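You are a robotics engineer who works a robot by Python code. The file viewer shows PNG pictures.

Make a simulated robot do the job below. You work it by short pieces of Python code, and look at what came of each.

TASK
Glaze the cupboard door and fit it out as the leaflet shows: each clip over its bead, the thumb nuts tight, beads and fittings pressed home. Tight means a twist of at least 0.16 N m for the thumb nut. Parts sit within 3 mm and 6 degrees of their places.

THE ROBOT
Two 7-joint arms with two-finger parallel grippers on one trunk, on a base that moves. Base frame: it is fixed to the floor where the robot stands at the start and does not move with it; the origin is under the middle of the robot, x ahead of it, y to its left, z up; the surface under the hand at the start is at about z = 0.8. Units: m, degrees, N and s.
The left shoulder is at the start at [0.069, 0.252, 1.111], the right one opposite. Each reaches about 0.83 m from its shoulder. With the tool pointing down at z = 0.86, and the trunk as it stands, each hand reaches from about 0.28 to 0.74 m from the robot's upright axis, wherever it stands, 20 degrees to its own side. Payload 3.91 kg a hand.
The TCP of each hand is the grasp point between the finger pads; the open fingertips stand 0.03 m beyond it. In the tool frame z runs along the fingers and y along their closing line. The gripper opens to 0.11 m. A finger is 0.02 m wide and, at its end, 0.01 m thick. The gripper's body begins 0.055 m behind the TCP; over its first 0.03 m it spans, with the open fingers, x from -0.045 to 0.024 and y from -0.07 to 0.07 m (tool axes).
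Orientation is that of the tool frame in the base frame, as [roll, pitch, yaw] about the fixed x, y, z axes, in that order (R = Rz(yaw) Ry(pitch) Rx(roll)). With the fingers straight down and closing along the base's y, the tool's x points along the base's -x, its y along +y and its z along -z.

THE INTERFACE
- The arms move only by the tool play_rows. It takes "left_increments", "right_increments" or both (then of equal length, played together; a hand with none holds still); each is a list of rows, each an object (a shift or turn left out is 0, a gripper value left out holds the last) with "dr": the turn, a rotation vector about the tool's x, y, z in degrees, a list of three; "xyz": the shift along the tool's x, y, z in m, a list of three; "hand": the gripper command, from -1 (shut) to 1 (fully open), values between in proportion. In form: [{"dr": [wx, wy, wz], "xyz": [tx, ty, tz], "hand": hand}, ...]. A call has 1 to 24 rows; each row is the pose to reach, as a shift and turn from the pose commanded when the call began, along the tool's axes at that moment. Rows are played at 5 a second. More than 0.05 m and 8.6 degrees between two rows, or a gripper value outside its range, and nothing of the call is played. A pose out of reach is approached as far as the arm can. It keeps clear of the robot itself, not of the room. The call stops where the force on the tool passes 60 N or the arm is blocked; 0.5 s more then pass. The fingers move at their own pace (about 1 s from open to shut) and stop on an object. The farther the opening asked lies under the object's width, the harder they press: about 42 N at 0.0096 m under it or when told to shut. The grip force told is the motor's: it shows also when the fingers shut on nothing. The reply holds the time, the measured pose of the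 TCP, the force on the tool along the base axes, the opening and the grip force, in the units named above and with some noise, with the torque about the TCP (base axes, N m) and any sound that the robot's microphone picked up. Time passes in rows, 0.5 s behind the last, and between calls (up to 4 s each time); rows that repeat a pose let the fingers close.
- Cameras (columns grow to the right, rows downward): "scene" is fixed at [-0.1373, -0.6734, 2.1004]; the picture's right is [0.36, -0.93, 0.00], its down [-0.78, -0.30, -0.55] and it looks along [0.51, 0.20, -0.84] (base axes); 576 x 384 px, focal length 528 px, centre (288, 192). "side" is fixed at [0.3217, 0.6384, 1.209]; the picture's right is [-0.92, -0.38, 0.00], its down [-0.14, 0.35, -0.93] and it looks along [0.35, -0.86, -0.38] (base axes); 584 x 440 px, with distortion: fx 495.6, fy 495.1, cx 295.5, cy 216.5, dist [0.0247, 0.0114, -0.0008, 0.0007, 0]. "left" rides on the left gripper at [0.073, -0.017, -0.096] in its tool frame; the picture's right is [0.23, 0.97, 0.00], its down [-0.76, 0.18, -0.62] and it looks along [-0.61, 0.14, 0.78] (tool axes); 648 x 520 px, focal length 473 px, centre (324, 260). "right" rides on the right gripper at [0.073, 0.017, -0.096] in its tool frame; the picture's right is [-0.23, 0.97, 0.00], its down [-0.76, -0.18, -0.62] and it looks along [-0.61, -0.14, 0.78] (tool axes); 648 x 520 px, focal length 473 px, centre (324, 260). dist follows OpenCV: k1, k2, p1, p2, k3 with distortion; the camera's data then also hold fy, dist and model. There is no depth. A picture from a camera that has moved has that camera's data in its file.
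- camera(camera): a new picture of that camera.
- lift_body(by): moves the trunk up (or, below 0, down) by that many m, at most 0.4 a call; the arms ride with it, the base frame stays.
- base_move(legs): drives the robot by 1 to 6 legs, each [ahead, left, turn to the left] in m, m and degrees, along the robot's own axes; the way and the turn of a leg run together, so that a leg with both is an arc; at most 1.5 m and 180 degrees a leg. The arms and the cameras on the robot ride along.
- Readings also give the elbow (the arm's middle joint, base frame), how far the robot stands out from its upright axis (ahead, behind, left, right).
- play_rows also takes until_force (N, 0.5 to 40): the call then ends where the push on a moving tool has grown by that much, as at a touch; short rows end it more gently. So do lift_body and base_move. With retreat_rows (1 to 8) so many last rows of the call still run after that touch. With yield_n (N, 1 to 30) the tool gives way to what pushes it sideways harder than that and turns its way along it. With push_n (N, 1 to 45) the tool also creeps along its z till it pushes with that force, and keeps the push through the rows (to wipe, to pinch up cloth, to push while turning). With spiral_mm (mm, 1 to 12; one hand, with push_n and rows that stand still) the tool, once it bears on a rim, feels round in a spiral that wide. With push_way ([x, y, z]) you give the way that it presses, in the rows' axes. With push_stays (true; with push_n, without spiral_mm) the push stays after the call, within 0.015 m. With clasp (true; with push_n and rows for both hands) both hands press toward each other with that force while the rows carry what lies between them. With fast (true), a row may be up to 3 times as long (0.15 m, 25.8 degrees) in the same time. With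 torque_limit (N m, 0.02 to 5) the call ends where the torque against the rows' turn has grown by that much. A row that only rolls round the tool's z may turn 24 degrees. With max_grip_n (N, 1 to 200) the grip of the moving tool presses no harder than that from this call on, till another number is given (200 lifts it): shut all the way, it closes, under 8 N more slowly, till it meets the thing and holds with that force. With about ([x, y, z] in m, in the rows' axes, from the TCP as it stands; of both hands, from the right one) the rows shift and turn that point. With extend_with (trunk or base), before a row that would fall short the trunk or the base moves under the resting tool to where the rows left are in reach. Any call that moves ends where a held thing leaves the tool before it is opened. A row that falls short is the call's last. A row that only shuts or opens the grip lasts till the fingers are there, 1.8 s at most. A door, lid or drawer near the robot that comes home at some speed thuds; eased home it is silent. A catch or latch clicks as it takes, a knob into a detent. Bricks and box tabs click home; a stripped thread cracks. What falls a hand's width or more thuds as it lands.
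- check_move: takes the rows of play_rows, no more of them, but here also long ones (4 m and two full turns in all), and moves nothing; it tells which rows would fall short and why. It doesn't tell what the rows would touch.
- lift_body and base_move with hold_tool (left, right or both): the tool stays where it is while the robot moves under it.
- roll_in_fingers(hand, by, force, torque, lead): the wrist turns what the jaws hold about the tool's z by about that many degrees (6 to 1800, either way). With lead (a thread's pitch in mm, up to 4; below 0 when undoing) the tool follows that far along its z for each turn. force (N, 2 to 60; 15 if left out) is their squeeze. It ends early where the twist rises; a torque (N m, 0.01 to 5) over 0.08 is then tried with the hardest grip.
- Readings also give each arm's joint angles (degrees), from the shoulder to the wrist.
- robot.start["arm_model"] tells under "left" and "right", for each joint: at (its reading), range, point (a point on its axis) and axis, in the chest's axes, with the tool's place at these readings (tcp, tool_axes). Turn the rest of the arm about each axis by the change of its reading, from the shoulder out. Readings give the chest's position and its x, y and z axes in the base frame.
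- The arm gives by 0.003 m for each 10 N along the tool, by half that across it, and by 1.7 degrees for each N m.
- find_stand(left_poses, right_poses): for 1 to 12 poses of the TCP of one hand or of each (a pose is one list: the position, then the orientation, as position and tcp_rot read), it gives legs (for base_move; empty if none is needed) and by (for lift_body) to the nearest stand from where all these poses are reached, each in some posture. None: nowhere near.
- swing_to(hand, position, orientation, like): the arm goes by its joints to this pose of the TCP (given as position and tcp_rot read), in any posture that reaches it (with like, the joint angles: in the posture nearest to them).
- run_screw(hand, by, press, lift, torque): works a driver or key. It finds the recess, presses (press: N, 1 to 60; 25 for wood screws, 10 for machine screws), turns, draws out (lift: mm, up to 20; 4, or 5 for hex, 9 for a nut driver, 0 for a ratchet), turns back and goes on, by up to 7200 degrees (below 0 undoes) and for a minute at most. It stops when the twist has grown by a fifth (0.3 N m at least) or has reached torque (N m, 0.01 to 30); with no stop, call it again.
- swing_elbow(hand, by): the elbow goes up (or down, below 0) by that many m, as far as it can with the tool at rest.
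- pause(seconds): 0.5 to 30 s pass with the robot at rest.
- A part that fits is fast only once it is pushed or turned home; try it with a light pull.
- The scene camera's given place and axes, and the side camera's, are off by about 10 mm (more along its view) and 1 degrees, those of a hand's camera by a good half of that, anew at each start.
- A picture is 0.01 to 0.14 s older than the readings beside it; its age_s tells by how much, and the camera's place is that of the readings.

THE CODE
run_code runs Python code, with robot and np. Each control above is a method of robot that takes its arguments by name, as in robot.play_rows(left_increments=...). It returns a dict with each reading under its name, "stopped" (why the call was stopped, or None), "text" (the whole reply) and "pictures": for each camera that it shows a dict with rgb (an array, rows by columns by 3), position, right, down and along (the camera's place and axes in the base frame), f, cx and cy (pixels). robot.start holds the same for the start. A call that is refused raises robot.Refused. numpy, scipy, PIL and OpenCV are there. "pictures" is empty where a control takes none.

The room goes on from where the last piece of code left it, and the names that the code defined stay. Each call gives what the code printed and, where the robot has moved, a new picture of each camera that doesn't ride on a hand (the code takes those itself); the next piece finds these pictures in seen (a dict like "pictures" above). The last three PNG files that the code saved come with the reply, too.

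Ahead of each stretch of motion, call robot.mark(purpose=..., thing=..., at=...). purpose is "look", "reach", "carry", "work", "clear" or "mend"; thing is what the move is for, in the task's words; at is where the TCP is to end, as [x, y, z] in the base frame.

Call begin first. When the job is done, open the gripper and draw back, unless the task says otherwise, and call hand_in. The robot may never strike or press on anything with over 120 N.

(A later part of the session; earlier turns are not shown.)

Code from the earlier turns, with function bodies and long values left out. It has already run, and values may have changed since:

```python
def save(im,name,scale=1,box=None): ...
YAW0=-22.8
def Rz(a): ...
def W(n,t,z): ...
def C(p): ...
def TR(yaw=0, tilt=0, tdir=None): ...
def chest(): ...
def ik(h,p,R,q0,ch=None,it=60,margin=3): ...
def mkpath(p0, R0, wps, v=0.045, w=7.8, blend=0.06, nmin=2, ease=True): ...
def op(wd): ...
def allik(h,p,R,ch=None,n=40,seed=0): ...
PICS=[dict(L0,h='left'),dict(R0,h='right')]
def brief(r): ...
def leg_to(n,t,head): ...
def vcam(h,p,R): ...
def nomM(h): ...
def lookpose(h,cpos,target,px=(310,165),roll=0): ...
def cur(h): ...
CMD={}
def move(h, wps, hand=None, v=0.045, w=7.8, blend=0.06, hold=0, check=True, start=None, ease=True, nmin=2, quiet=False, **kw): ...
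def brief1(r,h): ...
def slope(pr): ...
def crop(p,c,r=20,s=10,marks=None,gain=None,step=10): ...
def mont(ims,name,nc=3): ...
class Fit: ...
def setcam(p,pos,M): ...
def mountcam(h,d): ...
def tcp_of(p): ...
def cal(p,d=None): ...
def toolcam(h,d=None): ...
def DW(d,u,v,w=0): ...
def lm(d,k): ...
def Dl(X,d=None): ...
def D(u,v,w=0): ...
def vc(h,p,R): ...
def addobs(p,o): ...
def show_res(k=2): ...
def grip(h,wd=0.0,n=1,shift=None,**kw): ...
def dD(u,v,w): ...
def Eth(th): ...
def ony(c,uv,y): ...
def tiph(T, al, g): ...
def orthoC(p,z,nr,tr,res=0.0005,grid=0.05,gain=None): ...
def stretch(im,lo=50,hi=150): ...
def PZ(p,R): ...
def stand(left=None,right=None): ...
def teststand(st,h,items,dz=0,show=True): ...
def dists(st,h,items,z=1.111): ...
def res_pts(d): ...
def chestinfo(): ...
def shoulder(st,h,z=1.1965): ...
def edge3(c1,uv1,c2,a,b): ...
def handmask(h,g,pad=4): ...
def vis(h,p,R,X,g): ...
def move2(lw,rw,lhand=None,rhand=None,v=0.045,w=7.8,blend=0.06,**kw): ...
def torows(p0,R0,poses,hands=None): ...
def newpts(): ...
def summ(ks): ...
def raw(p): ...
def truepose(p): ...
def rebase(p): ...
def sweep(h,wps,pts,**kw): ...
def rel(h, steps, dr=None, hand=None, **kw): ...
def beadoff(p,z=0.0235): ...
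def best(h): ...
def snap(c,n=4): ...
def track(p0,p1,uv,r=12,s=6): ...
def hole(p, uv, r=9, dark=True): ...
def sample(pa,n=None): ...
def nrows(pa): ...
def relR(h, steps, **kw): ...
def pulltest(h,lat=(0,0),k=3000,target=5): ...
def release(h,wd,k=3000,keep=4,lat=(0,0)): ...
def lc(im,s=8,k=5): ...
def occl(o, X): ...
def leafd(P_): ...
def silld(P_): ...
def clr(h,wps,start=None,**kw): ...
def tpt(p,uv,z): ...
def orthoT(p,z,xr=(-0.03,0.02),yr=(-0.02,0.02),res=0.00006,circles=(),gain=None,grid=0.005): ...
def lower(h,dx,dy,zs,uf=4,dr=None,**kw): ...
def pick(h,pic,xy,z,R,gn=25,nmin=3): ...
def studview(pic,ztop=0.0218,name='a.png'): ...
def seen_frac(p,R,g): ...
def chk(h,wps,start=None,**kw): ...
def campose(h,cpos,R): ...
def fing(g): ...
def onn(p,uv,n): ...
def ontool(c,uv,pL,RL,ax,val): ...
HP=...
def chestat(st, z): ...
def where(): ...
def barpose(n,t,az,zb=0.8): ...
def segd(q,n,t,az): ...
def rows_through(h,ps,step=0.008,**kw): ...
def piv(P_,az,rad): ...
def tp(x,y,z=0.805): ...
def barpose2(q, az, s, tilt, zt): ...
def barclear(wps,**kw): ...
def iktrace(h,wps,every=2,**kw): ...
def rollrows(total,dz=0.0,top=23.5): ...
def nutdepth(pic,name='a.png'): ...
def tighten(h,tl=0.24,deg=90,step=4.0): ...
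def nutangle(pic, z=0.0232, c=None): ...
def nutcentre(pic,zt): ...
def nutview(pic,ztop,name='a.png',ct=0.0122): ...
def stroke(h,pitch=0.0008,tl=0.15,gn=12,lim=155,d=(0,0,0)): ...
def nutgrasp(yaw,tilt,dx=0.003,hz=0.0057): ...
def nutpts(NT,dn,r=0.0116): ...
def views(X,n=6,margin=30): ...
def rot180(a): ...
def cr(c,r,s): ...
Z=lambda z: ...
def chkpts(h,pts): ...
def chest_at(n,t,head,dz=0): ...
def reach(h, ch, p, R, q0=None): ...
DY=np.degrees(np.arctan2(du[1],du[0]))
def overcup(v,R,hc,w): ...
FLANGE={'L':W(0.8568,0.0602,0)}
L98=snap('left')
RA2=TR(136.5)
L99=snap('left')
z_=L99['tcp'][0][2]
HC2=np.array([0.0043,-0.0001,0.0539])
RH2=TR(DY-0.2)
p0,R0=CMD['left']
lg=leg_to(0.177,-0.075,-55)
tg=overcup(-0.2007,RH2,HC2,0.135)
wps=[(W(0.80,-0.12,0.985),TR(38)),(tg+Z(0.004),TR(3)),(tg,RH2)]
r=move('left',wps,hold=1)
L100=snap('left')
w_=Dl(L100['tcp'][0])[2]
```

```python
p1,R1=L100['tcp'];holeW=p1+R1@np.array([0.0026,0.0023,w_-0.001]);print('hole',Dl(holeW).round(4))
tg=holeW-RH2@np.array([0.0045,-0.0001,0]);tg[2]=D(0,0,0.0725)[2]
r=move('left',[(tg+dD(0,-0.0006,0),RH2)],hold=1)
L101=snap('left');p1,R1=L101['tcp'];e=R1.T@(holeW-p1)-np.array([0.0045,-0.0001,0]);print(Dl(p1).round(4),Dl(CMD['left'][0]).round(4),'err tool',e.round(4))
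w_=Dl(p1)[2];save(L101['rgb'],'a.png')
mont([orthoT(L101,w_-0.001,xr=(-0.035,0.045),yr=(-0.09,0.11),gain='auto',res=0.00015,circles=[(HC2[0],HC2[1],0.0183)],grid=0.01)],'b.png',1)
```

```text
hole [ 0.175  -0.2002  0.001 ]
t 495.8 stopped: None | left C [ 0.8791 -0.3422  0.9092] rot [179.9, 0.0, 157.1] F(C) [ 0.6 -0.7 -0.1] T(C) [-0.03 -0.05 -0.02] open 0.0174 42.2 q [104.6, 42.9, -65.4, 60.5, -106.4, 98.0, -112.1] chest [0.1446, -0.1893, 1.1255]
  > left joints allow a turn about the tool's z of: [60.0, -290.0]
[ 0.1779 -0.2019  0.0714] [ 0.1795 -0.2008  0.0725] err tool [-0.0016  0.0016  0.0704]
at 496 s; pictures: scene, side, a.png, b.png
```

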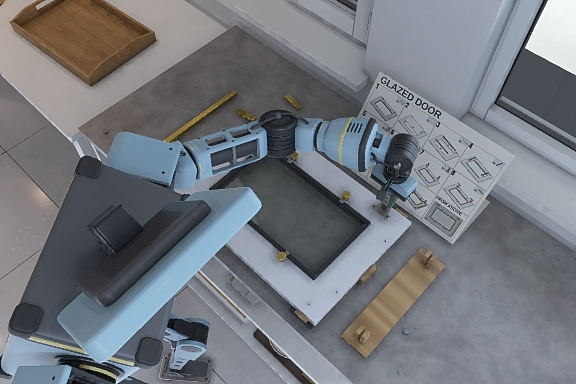

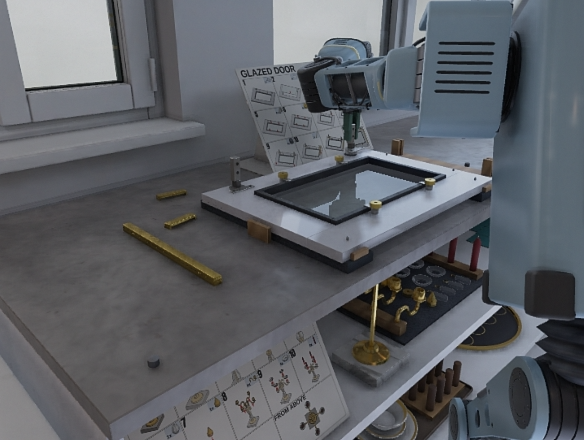

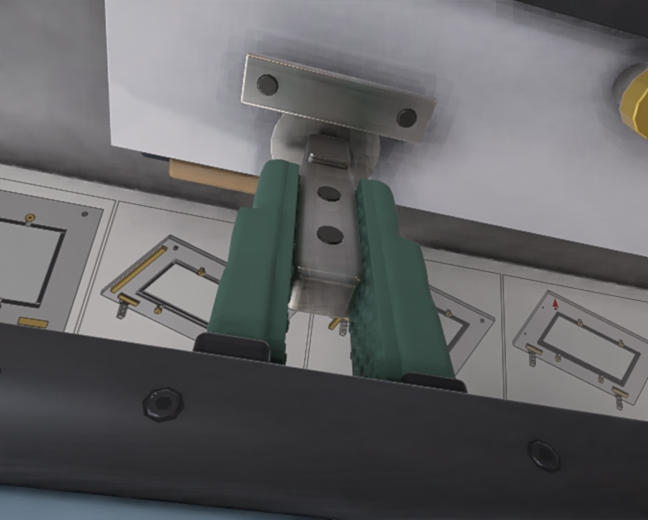

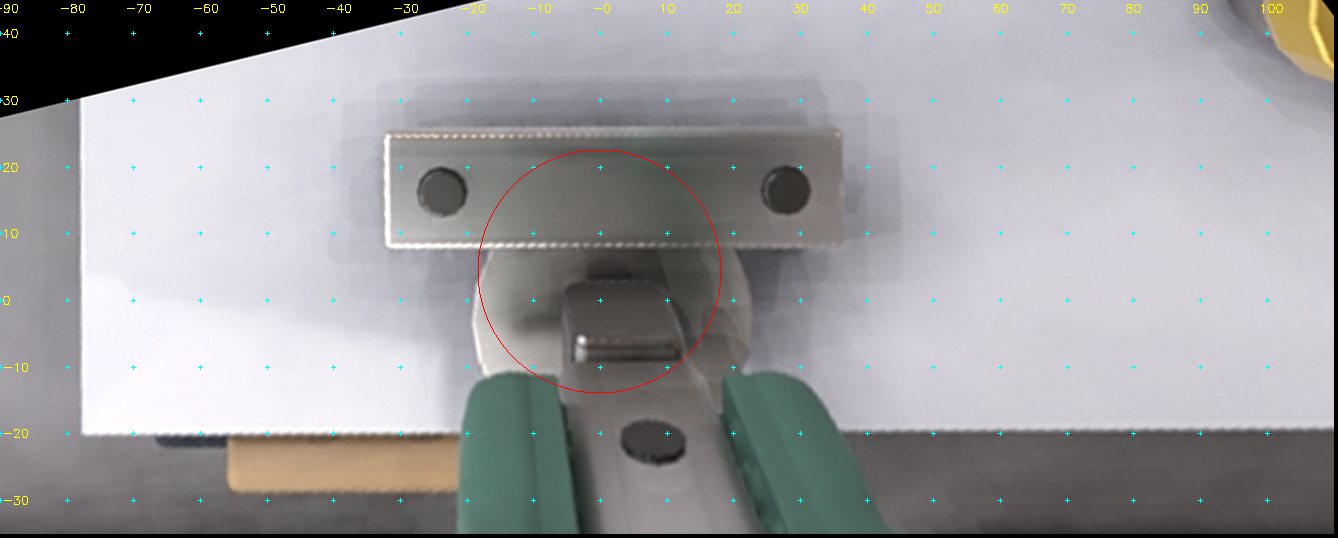

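```python
r=lower('left',-0.0003,0.0012,[0.003,0.006,0.010,0.014,0.017,0.020],uf=5)
L102=snap('left');w_=Dl(L102['tcp'][0])[2]
mont([orthoT(L102,w_-0.001,xr=(-0.035,0.045),yr=(-0.09,0.09),gain='auto',res=0.00015,circles=[(HC2[0],HC2[1],0.0183)],grid=0.01)],'b.png',1)
```

```text
t 497.6 stopped: stopped in row 6 (left hand): the force on the tool changed by as much as was asked; the commanded pose now lies on the row's line, as far along as the tool got | left C [ 0.8791 -0.3406  0.895 ] rot [179.9, 0.1, 157.1] F(C) [-1.9  0.9 -2. ] T(C) [-0.   -0.07  0.06] open 0.0174 42.4 q [103.2, 43.1, -65.6, 60.5, -106.7, 96.3, -112.3] chest [0.1445, -0.1891, 1.1254]
  > left joints allow a turn about the tool's z of: [60.0, -290.0]
  > heard: snap
  > stopped in row 6 (left hand): the force on the tool changed by as much as was asked; the commanded pose now lies on the row's line, as far along as the tool got
   door-local [ 0.1786 -0.1999  0.0571]
at 498 s; pictures: scene, side, b.png
```

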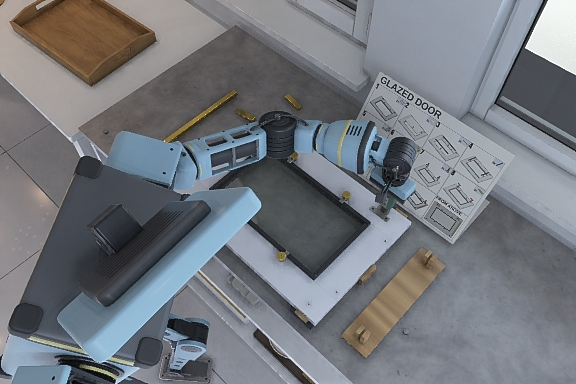

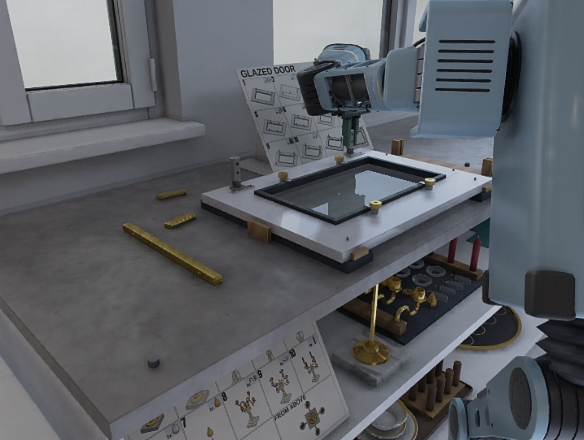

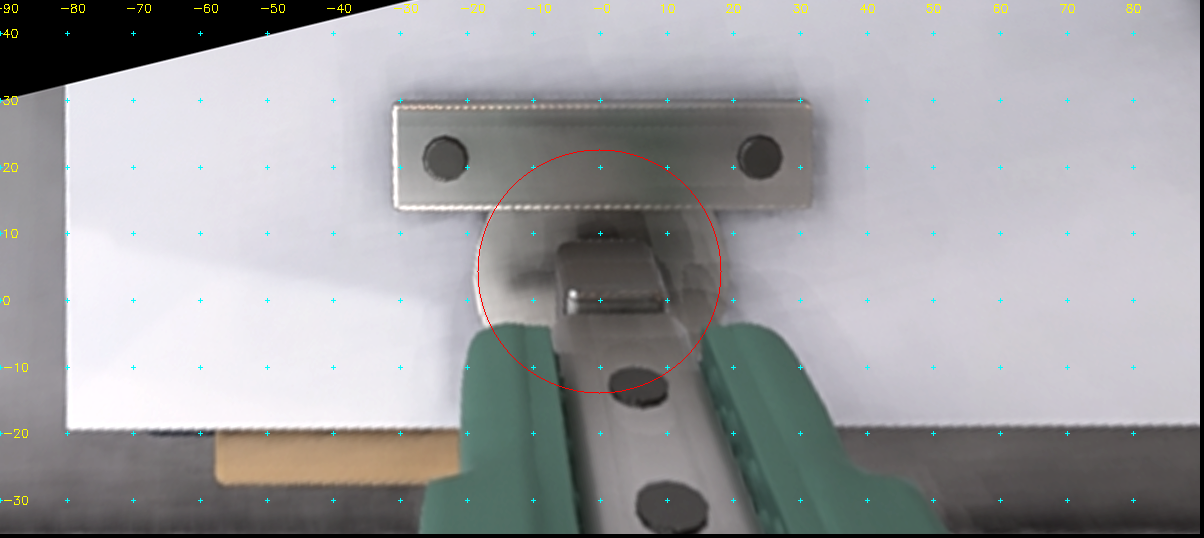

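```python
robot.mark(purpose='work',thing='hinge',at=[float(x) for x in overcup(-0.2007,RH2,HC2,0.056)])
r=rel('left',[(0,0,-0.005),(0.0002,0,-0.010),(0.0004,0,-0.014),(0.0004,0,-0.014),(0.0004,0,-0.014)])
L103=snap('left');print(Dl(L103['tcp'][0]).round(4));w_=Dl(L102['tcp'][0])[2]
mont([orthoT(L103,w_-0.001,xr=(-0.035,0.045),yr=(-0.09,0.09),gain='auto',res=0.00015,circles=[(HC2[0],HC2[1],0.0183)],grid=0.01)],'b.png',1)
robot.mark(purpose='clear',thing='hinge',at=[float(x) for x in overcup(-0.2007,RH2,HC2,0.125)])
r=rel('left',[(-0.0002,0,0.007),(-0.0006,0,0.0115),(-0.0006,0,0.0115),(-0.0006,0,0.0115)],hand=[None,None,None,0.045])
print('cover1',views(W(0.871,0.214,0.805),5));print('cover2',views(W(1.018,0.141,0.805),5))
```

```text
t 498.7 stopped: None | left C [ 0.8791 -0.3406  0.895 ] rot [180.0, 0.1, 157.1] F(C) [-3.1  4.2 23.1] T(C) [ 0.19  0.07 -0.03] open 0.0174 42.1 q [103.2, 42.8, -65.6, 59.5, -106.7, 96.0, -112.8] chest [0.1424, -0.1865, 1.1272]
  > left joints allow a turn about the tool's z of: [60.0, -290.0]
   door-local [ 0.1779 -0.2001  0.0574]
[ 0.1785 -0.1998  0.0571]
t 499.8 stopped: None | left C [ 0.8806 -0.3416  0.8942] rot [-179.9, 0.2, 157.0] F(C) [ 0.2 -0.7 -0.1] T(C) [-0.02 -0.04  0.02] open 0.0455 0.2 q [103.1, 43.2, -65.6, 60.5, -106.6, 96.0, -112.3] chest [0.1447, -0.1894, 1.1262]
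  > left joints allow a turn about the tool's z of: [60.0, -290.0]
   door-local [ 0.1795 -0.2012  0.0566]
cover1 [(0.305, 88, 'left', 169.8, [460.0, 183.0]), (0.34, 26, 'left', 42.3, [526.0, 129.0]), (0.522, 7, 'left', 6.3, [441.0, 295.0]), (0.522, 12, 'left', 19.2, [440.0, 297.0]), (0.522, 13, 'left', 19.2, [440.0, 297.0])]
cover2 [(0.151, 90, 'left', 171.7, [484.0, 219.0]), (0.152, 91, 'left', 172.3, [480.0, 217.0]), (0.159, 58, 'left', 107.0, [142.0, 168.0]), (0.189, 92, 'left', 175.0, [445.0, 304.0]), (0.27, 88, 'left', 169.8, [205.0, 44.0])]
at 500 s; pictures: scene, side, b.png
```

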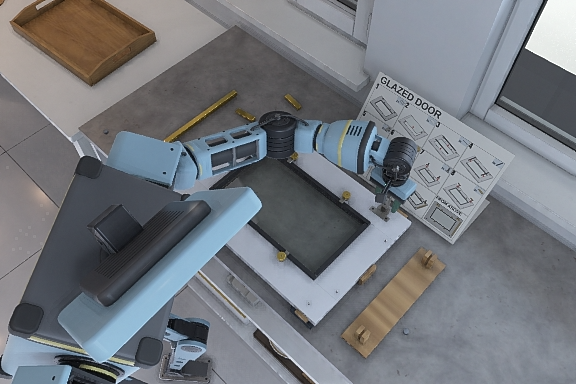

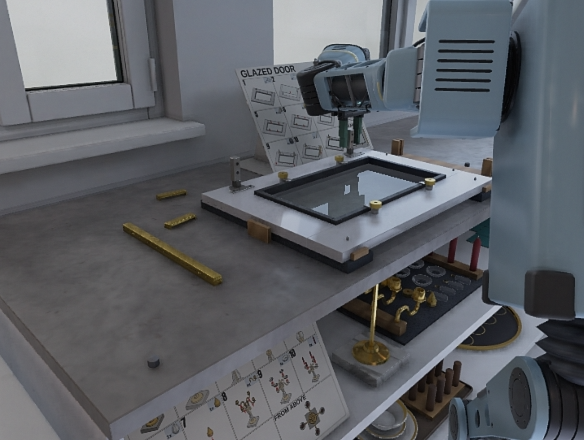

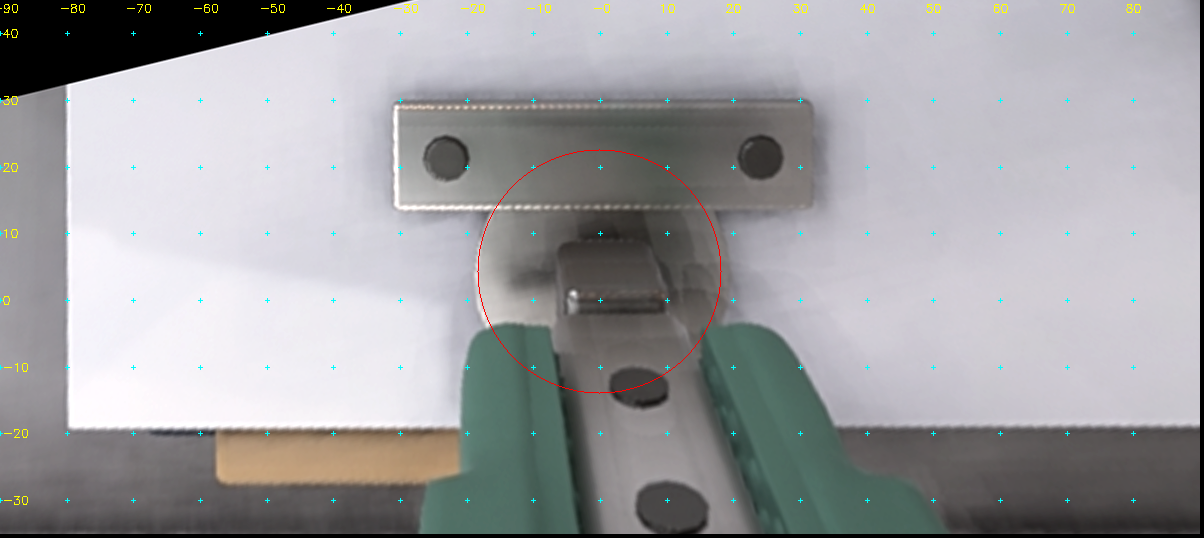

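```python
p1,R1=L103['tcp'];FLANGE['R']=p1+R1@np.array([0.0228,-0.0001,0.054]);print(C(FLANGE['R']),Dl(FLANGE['R']),Dl(FLANGE['L']))
mont([crop(PICS[88],(460,183),r=70,s=4,gain='auto'),crop(PICS[26],(526,129),r=70,s=4,gain='auto'),crop(PICS[90],(484,219),r=140,s=2,gain='auto'),crop(PICS[58],(142,168),r=140,s=2,gain='auto'),crop(PICS[88],(205,44),r=70,s=4,gain='auto'),crop(L100,(90,238),r=35,s=8,gain='auto')],'a.png',3)
mont([orthoC(PICS[88],0.808,(0.83,0.91),(0.16,0.27),res=0.00015,grid=0.01),orthoC(PICS[90],0.808,(0.98,1.06),(0.085,0.195),res=0.00015,grid=0.01)],'b.png',2)
```

```text
[ 0.857  -0.3403  0.8406] [ 0.1558 -0.1999  0.003 ] [ 0.155   0.2006 -0.8376]
at 500 s; pictures: a.png, b.png
```

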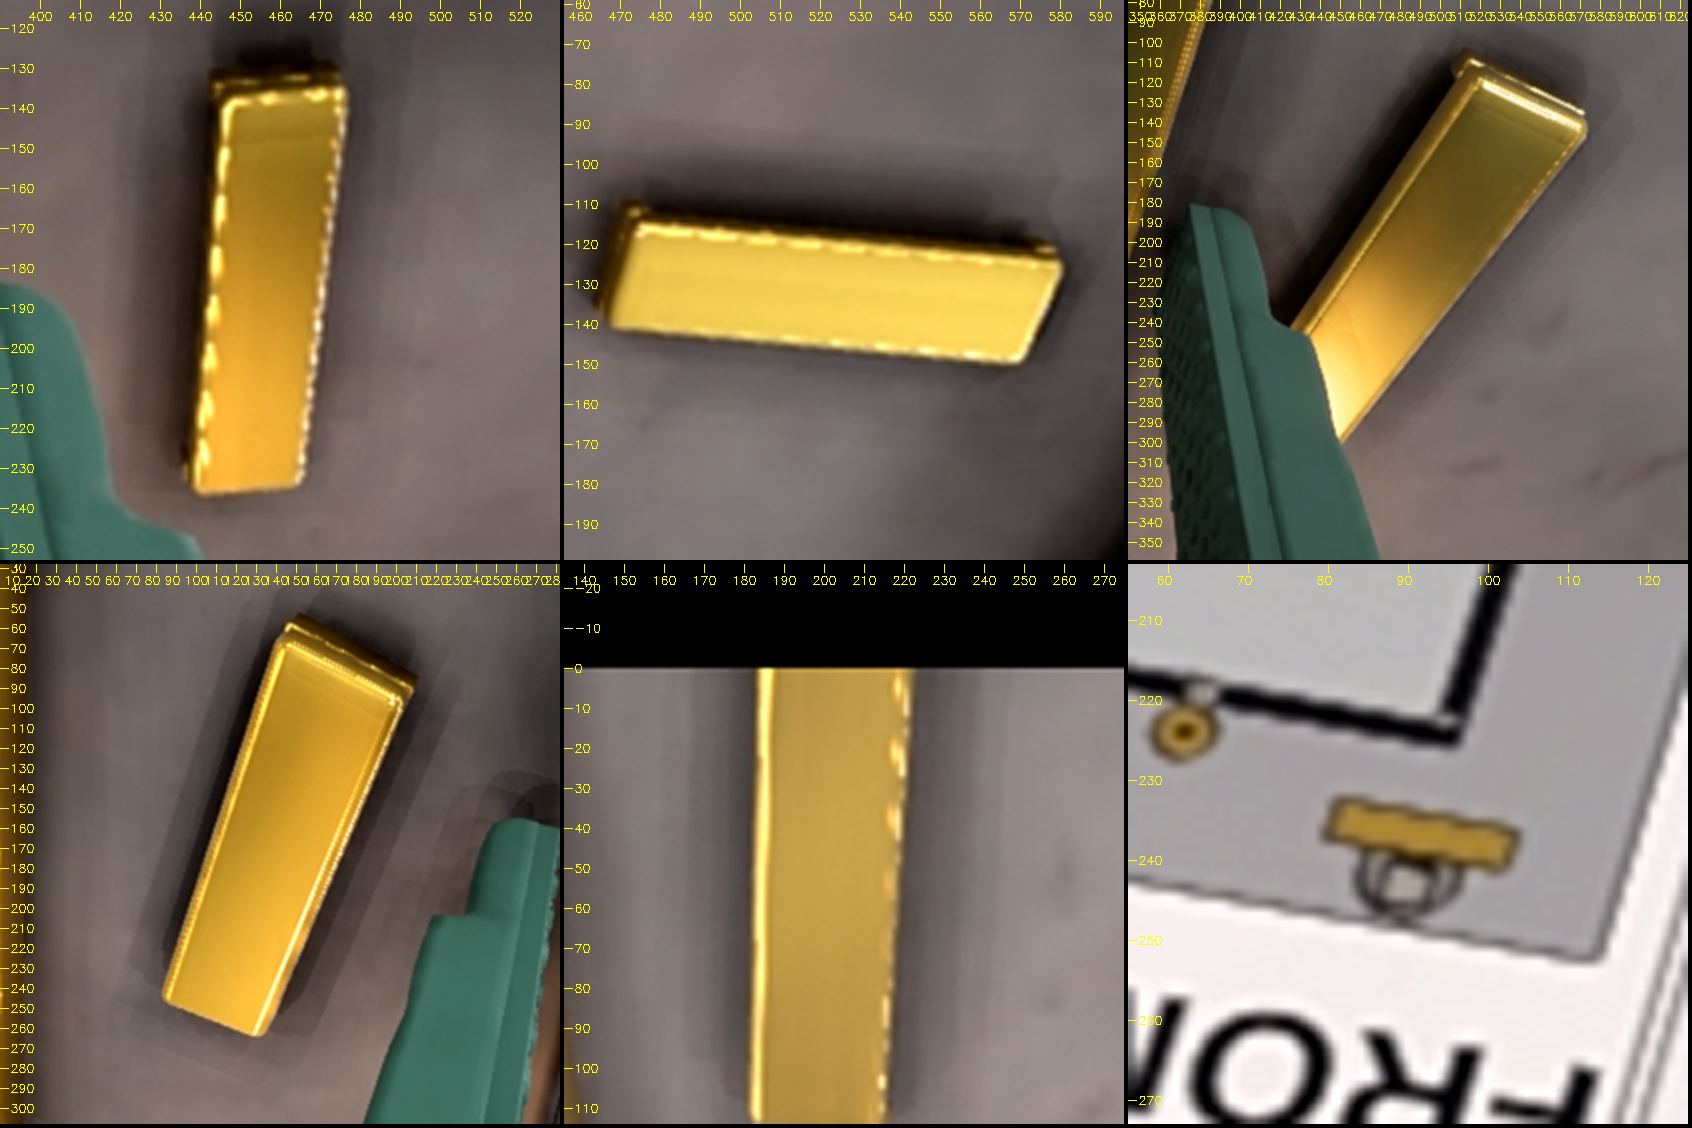

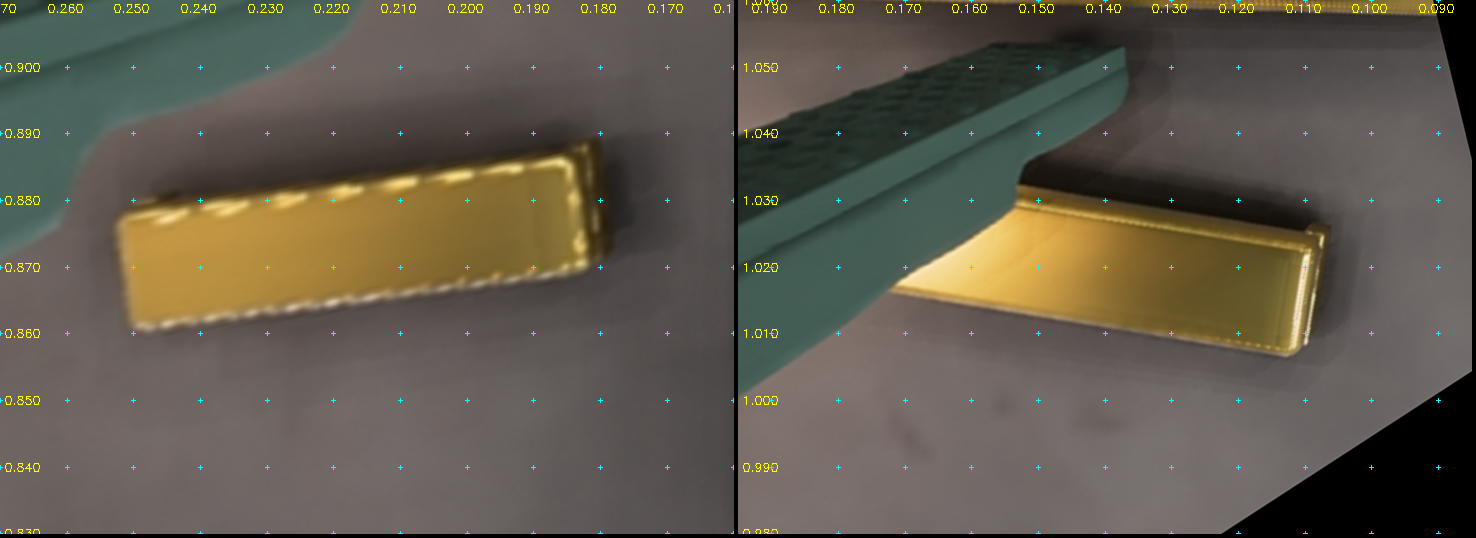

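```python
C1=W(0.873,0.216,0);C2=W(1.0195,0.1445,0)
p0,R0=CMD['left'];RC1=TR(7.5)
wps=[(p0+Z(0.065),R0),(W(0.86,0.0,0.975),TR(4)),(C1+Z(0.945),RC1),(C1+Z(0.870),RC1)]
clr('left',wps);chk('left',wps);sweep('left',wps,[(0,0.055,0.03),(0,-0.055,0.03)])
iktrace('left',wps+[(C2+Z(0.90),TR(-9.5)),(C2+Z(0.8325),TR(-9.5))],every=3)
q=np.array([90,90,-60,50,-85,85,0.])
for yaw,tilt in((-9.5,0),(-4,0),(170.5,0),(170.5,8),(170.5,14)):
    R=TR(yaw,tilt,-9.5);p=C2+Z(0.8025)-R[:,2]*0.03;P_=(p+HP['left']@R.T)@Rz(YAW0)
    q[6]=-160 if yaw<90 else 0
    qq,e1,e2,ps=ik('left',p,R,q,margin=0);print(yaw,tilt,qq.round(0),round(e1,4),round(e2,1),C(ps[3]).round(2),'sill',silld(P_).min().round(3))
```

```text
min leaflet (np.float64(0.42), 0.095) min sill/wall (np.float64(3.94), 0.197) rows 17
left 17 rows: every row is in reach
0.42 [[0.88, -0.285, 0.889], [0.879, -0.395, 0.889]]
1.06 [[0.878, -0.259, 0.922], [0.878, -0.369, 0.922]]
1.21 [[0.875, -0.215, 0.931], [0.876, -0.325, 0.931]]
1.34 [[0.872, -0.17, 0.933], [0.874, -0.28, 0.933]]
1.47 [[0.869, -0.126, 0.936], [0.872, -0.235, 0.935]]
1.6 [[0.866, -0.081, 0.938], [0.87, -0.191, 0.938]]
1.73 [[0.862, -0.036, 0.94], [0.868, -0.146, 0.94]]
1.86 [[0.859, 0.009, 0.942], [0.866, -0.101, 0.942]]
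2.0 [[0.858, 0.054, 0.942], [0.866, -0.056, 0.942]]
2.2 [[0.858, 0.099, 0.939], [0.867, -0.011, 0.939]]
2.41 [[0.86, 0.143, 0.933], [0.871, 0.034, 0.933]]
2.61 [[0.862, 0.187, 0.927], [0.874, 0.078, 0.927]]
2.83 [[0.864, 0.231, 0.919], [0.877, 0.122, 0.919]]
3.27 [[0.866, 0.265, 0.89], [0.88, 0.156, 0.89]]
3.73 [[0.866, 0.271, 0.86], [0.88, 0.161, 0.86]]
3.94 [[0.866, 0.271, 0.844], [0.88, 0.161, 0.844]]
4.0 [[0.866, 0.271, 0.84], [0.88, 0.161, 0.84]]
0.39 [ 105.   44.  -65.   61. -106.   99. -112.] 0.0 0.0 elbow [ 0.74 -0.07  1.07]
1.31 [ 103.   62.  -61.   83.  -99.  104. -107.] 0.0 0.0 elbow [0.75 0.04 1.08]
1.69 [  96.   85.  -59.   99.  -91.   99. -110.] 0.0 0.0 elbow [0.72 0.16 1.11]
2.1 [  93.  106.  -64.  104.  -83.   90. -122.] 0.0 0.0 elbow [0.65 0.25 1.16]
2.69 [  94.  119.  -75.   97.  -79.   82. -140.] 0.0 0.0 elbow [0.6  0.29 1.18]
4.16 [  96.  114.  -89.   84.  -78.   72. -154.] 0.0 0.0 elbow [0.62 0.28 1.16]
5.18 [ 141.   93. -121.   56.  -88.   81. -169.] 0.007 3.2 elbow [0.7  0.2  1.11]
6.0 [ 152.   90. -144.   54.  -81.   71. -169.] 0.012 4.9 elbow [0.71 0.19 1.11]
-9.5 0 [  34.   85.  -15.   50.  -90.   78. -172.] 0.0078 3.3 [0.71 0.18 1.08] sill 0.049
-4 0 [  53.   83.  -33.   44.  -89.   79. -172.] 0.0023 0.9 [0.71 0.17 1.08] sill 0.054
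170.5 0 [ 81.  84. -69.  42. -80.  77.  -0.] 0.0001 0.0 [0.72 0.16 1.09] sill 0.0
170.5 8 [ 78.  93. -74.  57. -75.  63.   6.] 0.0 0.0 [0.7  0.2  1.11] sill 0.01
170.5 14 [ 77.  97. -77.  65. -75.  53.  10.] 0.0 0.0 [0.69 0.22 1.13] sill 0.026
at 500 s; pictures: scene, side
```

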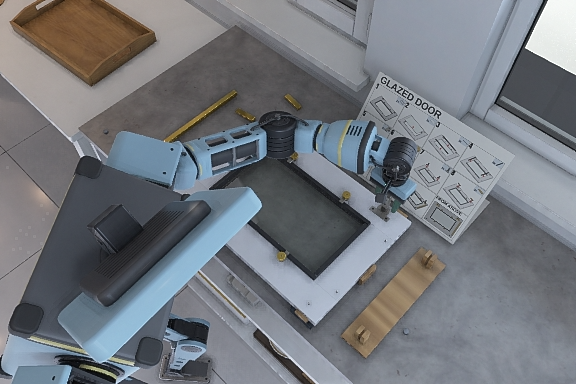

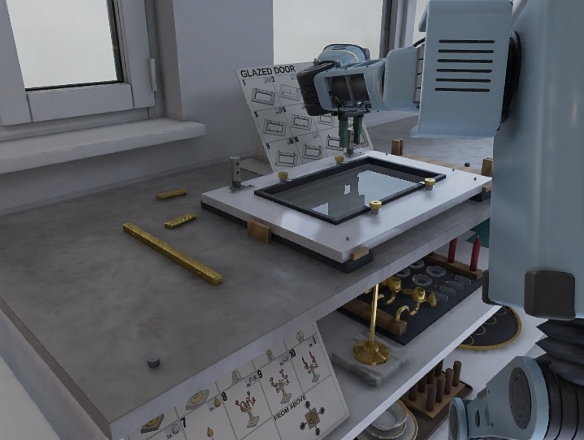

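```python
robot.mark(purpose='reach',thing='hinge cover',at=[float(x) for x in C1+Z(0.8325)])
r=move('left',wps,hand=[(1.0,0.088)],hold=1)
L104=snap('left');z_=L104['tcp'][0][2];print(C(L104['tcp'][0]),C(CMD['left'][0]));save(L104['rgb'],'a.png')
mont([orthoT(L104,z_-0.808,xr=(-0.025,0.025),yr=(-0.055,0.055),gain='auto',res=0.00008)],'b.png',1)
```

```text
t 503.9 stopped: None | left C [0.8744 0.214  0.8687] rot [-180.0, 0.0, 164.7] F(C) [-0.7  0.5 -0.7] T(C) [ 0.02 -0.    0.  ] open 0.0876 0.0 q [97.1, 118.3, -92.5, 88.8, -78.8, 69.0, -150.5] chest [0.1446, -0.1893, 1.1265]
  > left joints allow a turn about the tool's z of: [20.0, -330.0]
[0.8744 0.2148 0.8691] [0.873 0.216 0.87 ]
at 504 s; pictures: scene, side, a.png, b.png
```

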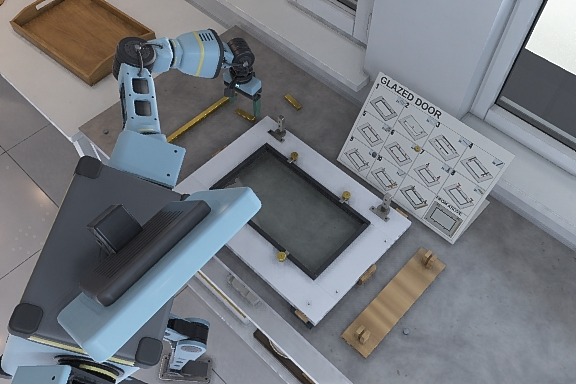

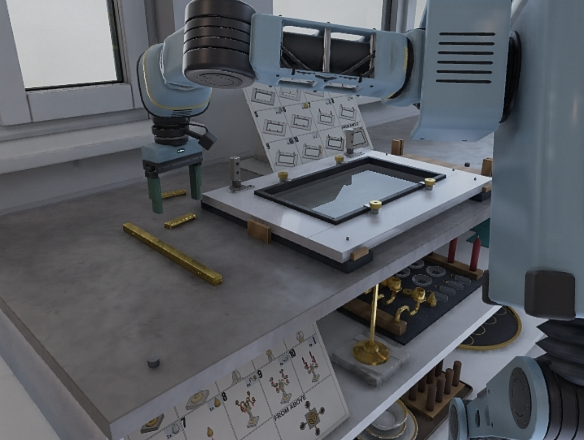

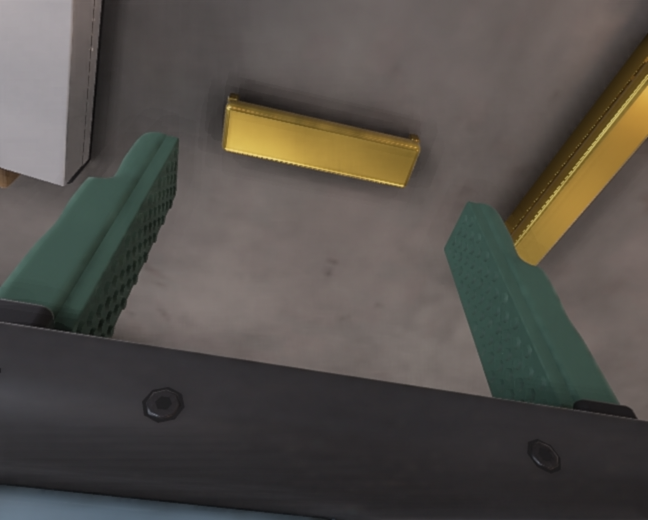

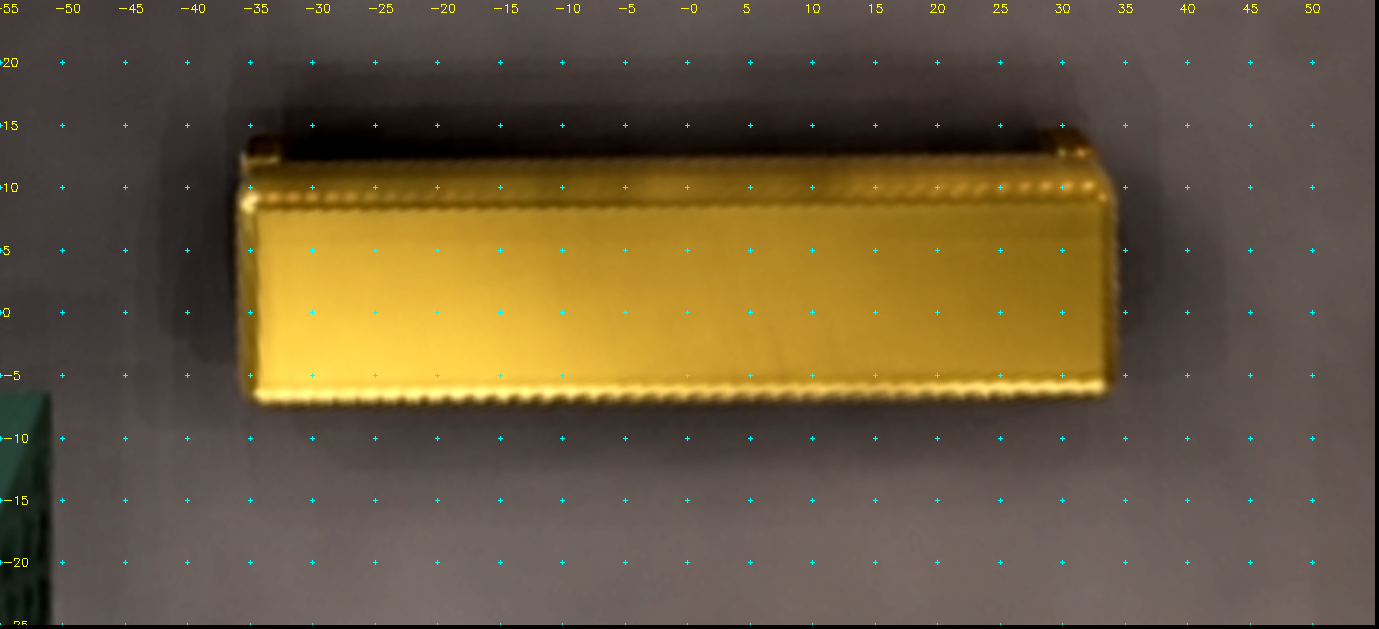

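```python
RC1=TR(8.2)
r=pick('left',L104,(0.0020,-0.0008),0.8333,RC1,gn=35,nmin=4)
L105=snap('left');z_=L105['tcp'][0][2];print(C(L105['tcp'][0]),C(CMD['left'][0]))
mont([orthoT(L105,z_-0.810,xr=(-0.02,0.025),yr=(-0.055,0.055),gain='auto',res=0.00008)],'b.png',1)
```

```text
t 505.1 stopped: None | left C [0.8732 0.2115 0.8328] rot [-179.9, 0.0, 165.1] F(C) [ 0.7 -0.2  0.3] T(C) [-0.   -0.02  0.05] open 0.0876 0.1 q [98.1, 116.0, -98.3, 87.7, -78.9, 63.8, -149.7] chest [0.1442, -0.1896, 1.1246]
  > left joints allow a turn about the tool's z of: [20.0, -330.0]
t 506.2 stopped: None | left C [0.8732 0.2115 0.8328] rot [-179.9, 0.0, 165.1] F(C) [-0.3  0.2  0.1] T(C) [ 0.02  0.02 -0.01] open 0.0693 32.8 q [98.0, 116.0, -98.3, 87.8, -78.9, 63.8, -149.7] chest [0.1443, -0.1896, 1.1246]
  > left joints allow a turn about the tool's z of: [20.0, -330.0]
[0.8735 0.2123 0.8319] [0.8725 0.2138 0.8333]
at 506 s; pictures: scene, side, b.png
```

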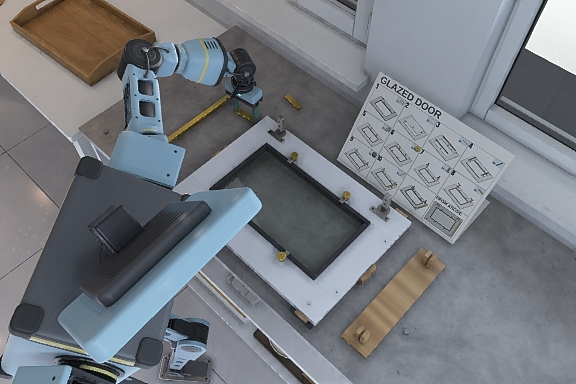

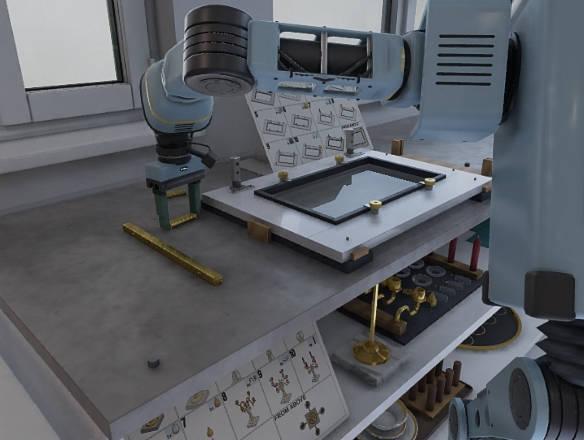

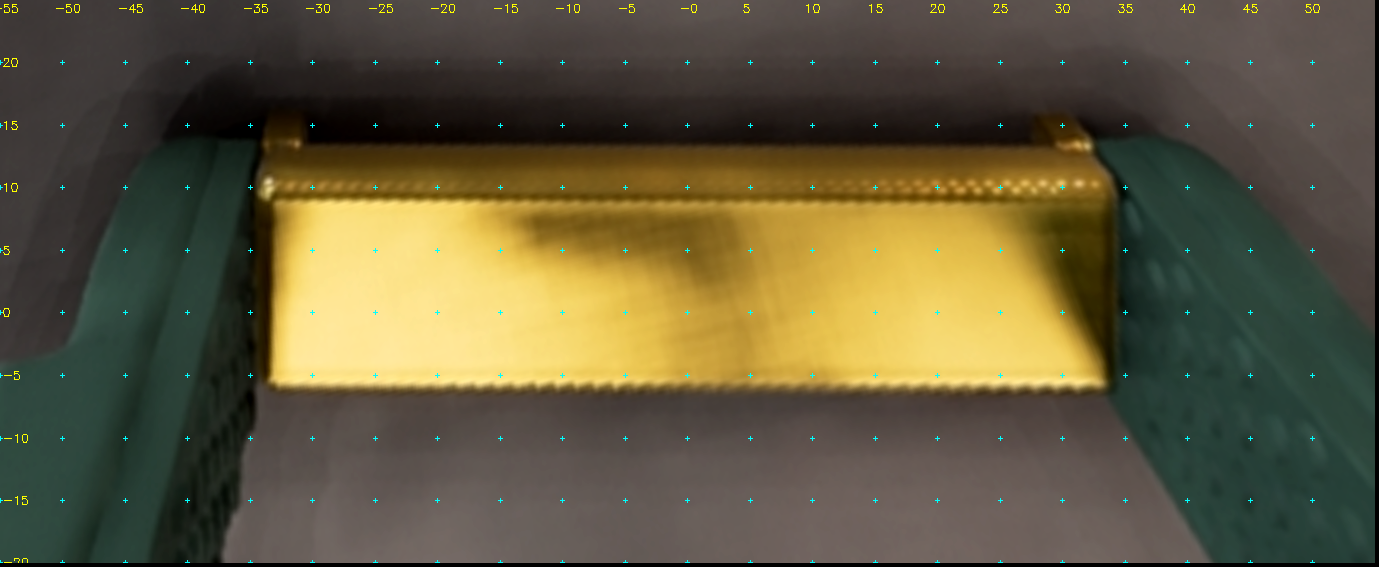

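```python
CC=np.array([0.0015,0,0.0325]);RF=TR(DY+0.1)
p0,R0=CMD['left'];tg=D(0.1557,-0.1999,0.066)-RF@np.array([CC[0],0,0])
wps=[(np.r_[p0[:2],0.965]+W(-0.02,0,0),R0),(W(0.83,0.02,0.975),TR(5)),(tg+W(-0.018,0.0,0.065),RF),(tg,RF)]
chk('left',wps);sweep('left',wps,[(-0.01,0.046,0.033),(-0.01,-0.046,0.033)])
robot.mark(purpose='carry',thing='hinge cover',at=[float(x) for x in tg-Z(0.032)])
```

```text
left 19 rows: every row is in reach
0.19 [[0.872, 0.261, 0.826], [0.885, 0.17, 0.826]]
0.51 [[0.866, 0.261, 0.868], [0.879, 0.17, 0.868]]
0.88 [[0.859, 0.253, 0.909], [0.872, 0.162, 0.909]]
1.2 [[0.852, 0.22, 0.933], [0.864, 0.128, 0.933]]
1.43 [[0.847, 0.177, 0.936], [0.858, 0.086, 0.936]]
1.65 [[0.843, 0.135, 0.938], [0.853, 0.043, 0.938]]
1.87 [[0.839, 0.092, 0.94], [0.848, 0.001, 0.94]]
2.05 [[0.838, 0.049, 0.941], [0.845, -0.042, 0.941]]
2.17 [[0.838, 0.007, 0.941], [0.845, -0.085, 0.941]]
2.29 [[0.84, -0.036, 0.94], [0.846, -0.128, 0.94]]
2.4 [[0.842, -0.079, 0.939], [0.847, -0.171, 0.939]]
2.52 [[0.843, -0.122, 0.939], [0.847, -0.214, 0.939]]
2.64 [[0.845, -0.165, 0.938], [0.848, -0.257, 0.938]]
2.76 [[0.847, -0.208, 0.937], [0.849, -0.3, 0.937]]
2.88 [[0.849, -0.25, 0.935], [0.85, -0.342, 0.935]]
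3.2 [[0.856, -0.286, 0.915], [0.856, -0.378, 0.915]]
3.71 [[0.863, -0.294, 0.889], [0.863, -0.386, 0.889]]
3.94 [[0.867, -0.294, 0.875], [0.867, -0.386, 0.875]]
4.0 [[0.868, -0.294, 0.871], [0.868, -0.386, 0.871]]
at 506 s; pictures: scene, side
```

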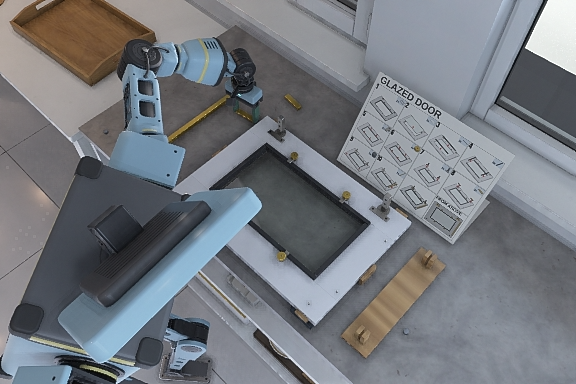

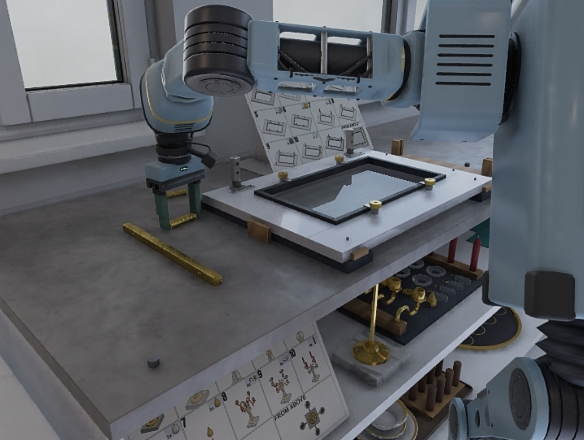

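```python
r=move('left',wps,hold=1)
L106=snap('left');w_=Dl(L106['tcp'][0])[2];print(Dl(L106['tcp'][0]).round(4),Dl(CMD['left'][0]).round(4))
mont([orthoT(L106,w_-0.0035,xr=(-0.02,0.025),yr=(-0.055,0.055),gain='auto',res=0.00008),orthoT(L106,0.0219,xr=(-0.02,0.025),yr=(-0.055,0.055),gain='auto',res=0.00008)],'b.png',1)
```

```text
t 510.3 stopped: None | left C [ 0.859  -0.3405  0.9034] rot [-179.8, 0.1, 157.4] F(C) [-0.9 -0.2 -0.3] T(C) [0.02 0.01 0.02] open 0.0691 33.3 q [102.4, 44.9, -65.3, 67.0, -105.6, 97.5, -107.4] chest [0.1438, -0.1884, 1.129]
  > left joints allow a turn about the tool's z of: [60.0, -290.0]
[ 0.1581 -0.1994  0.0655] [ 0.1572 -0.1999  0.066 ]
at 510 s; pictures: scene, side, b.png
```

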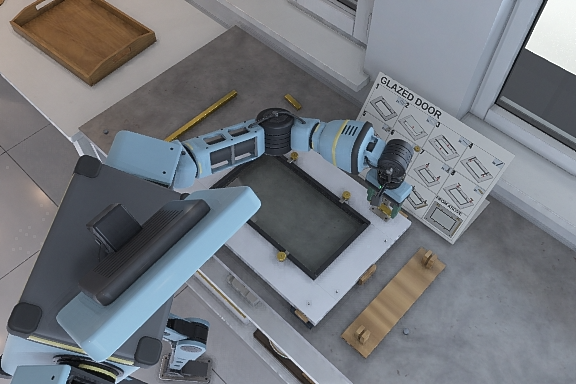

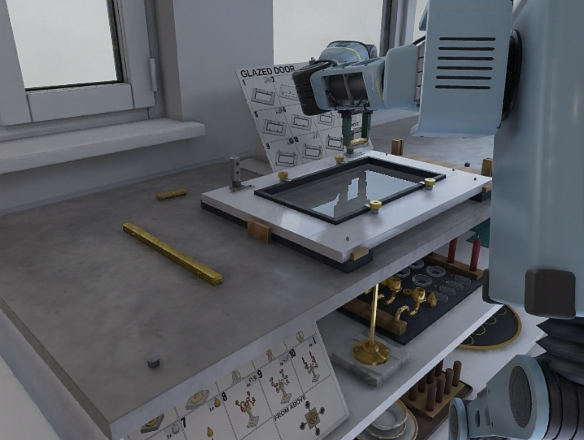

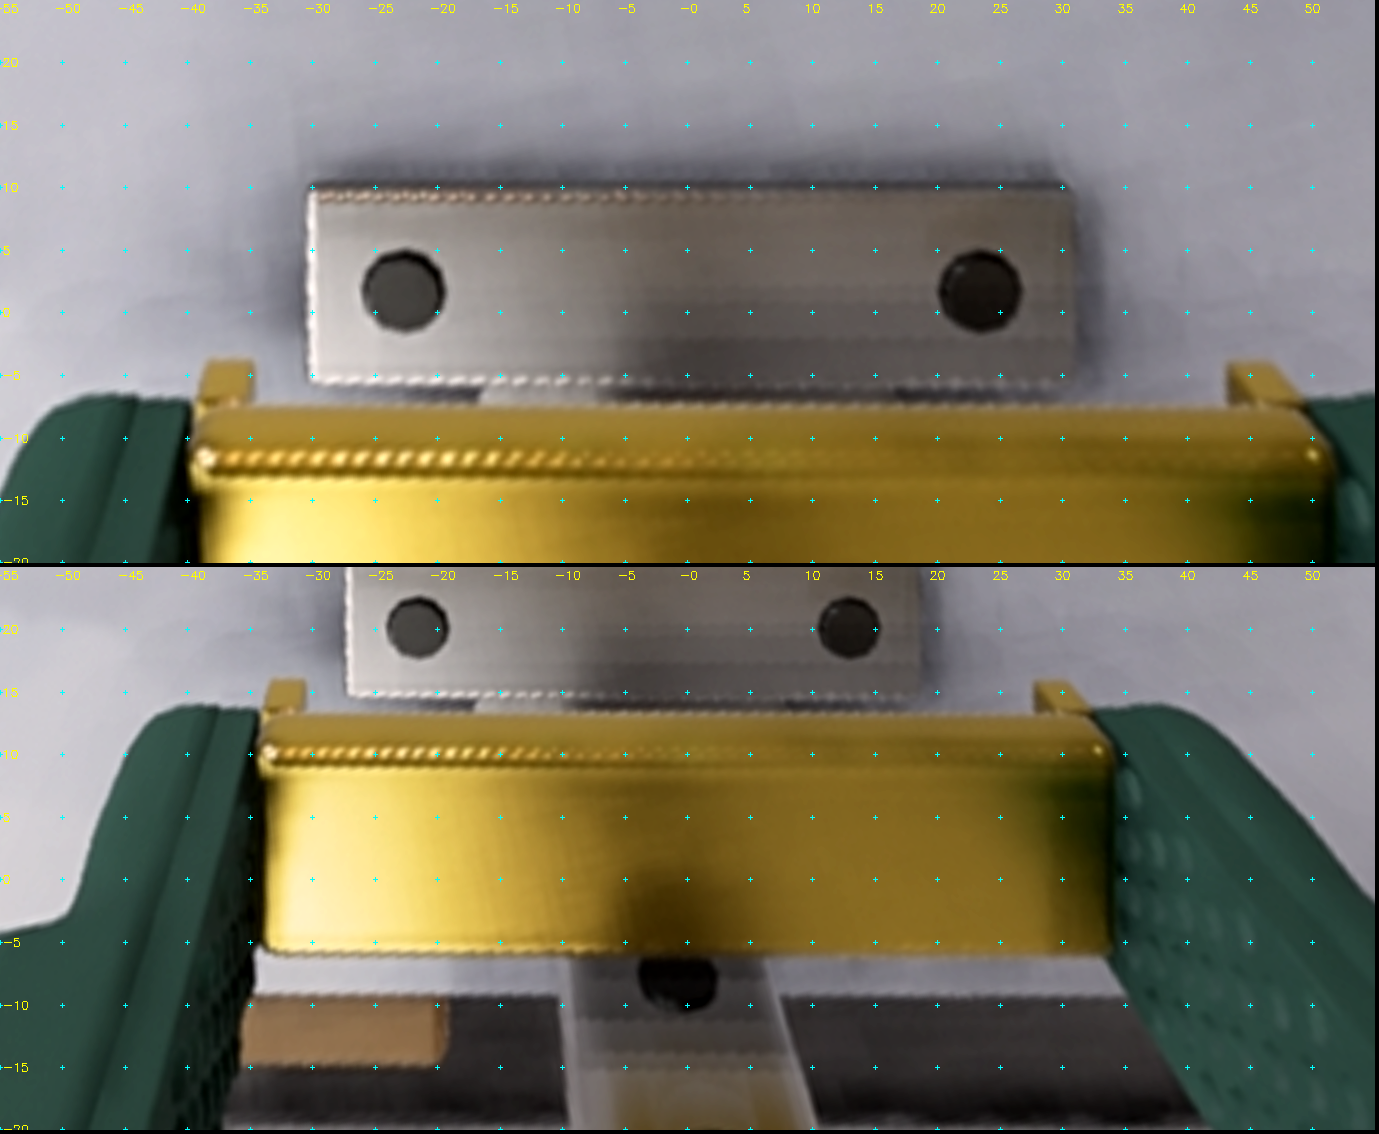

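```python
r=lower('left',-0.0002,0.0006,[0.010,0.020,0.026,0.029,0.032,0.035,0.038],uf=5)
L107=snap('left');w_=Dl(L107['tcp'][0])[2]
mont([orthoT(L107,0.0219,xr=(-0.03,0.025),yr=(-0.055,0.055),gain='auto',res=0.00008)],'b.png',1)
```

```text
t 512.8 stopped: stopped in row 7 (left hand): the force on the tool changed by as much as was asked; the commanded pose now lies on the row's line, as far along as the tool got | left C [ 0.8604 -0.3401  0.8732] rot [-179.9, 0.0, 157.2] F(C) [-0.5  0.2 -0.6] T(C) [ 0.03  0.   -0.02] open 0.0691 32.8 q [99.6, 44.5, -66.0, 66.1, -106.4, 94.1, -107.9] chest [0.1438, -0.1881, 1.129]
  > left joints allow a turn about the tool's z of: [60.0, -290.0]
  > heard: snap
  > stopped in row 7 (left hand): the force on the tool changed by as much as was asked; the commanded pose now lies on the row's line, as far along as the tool got
   door-local [ 0.1587 -0.2     0.0341]
at 513 s; pictures: scene, side, b.png
```

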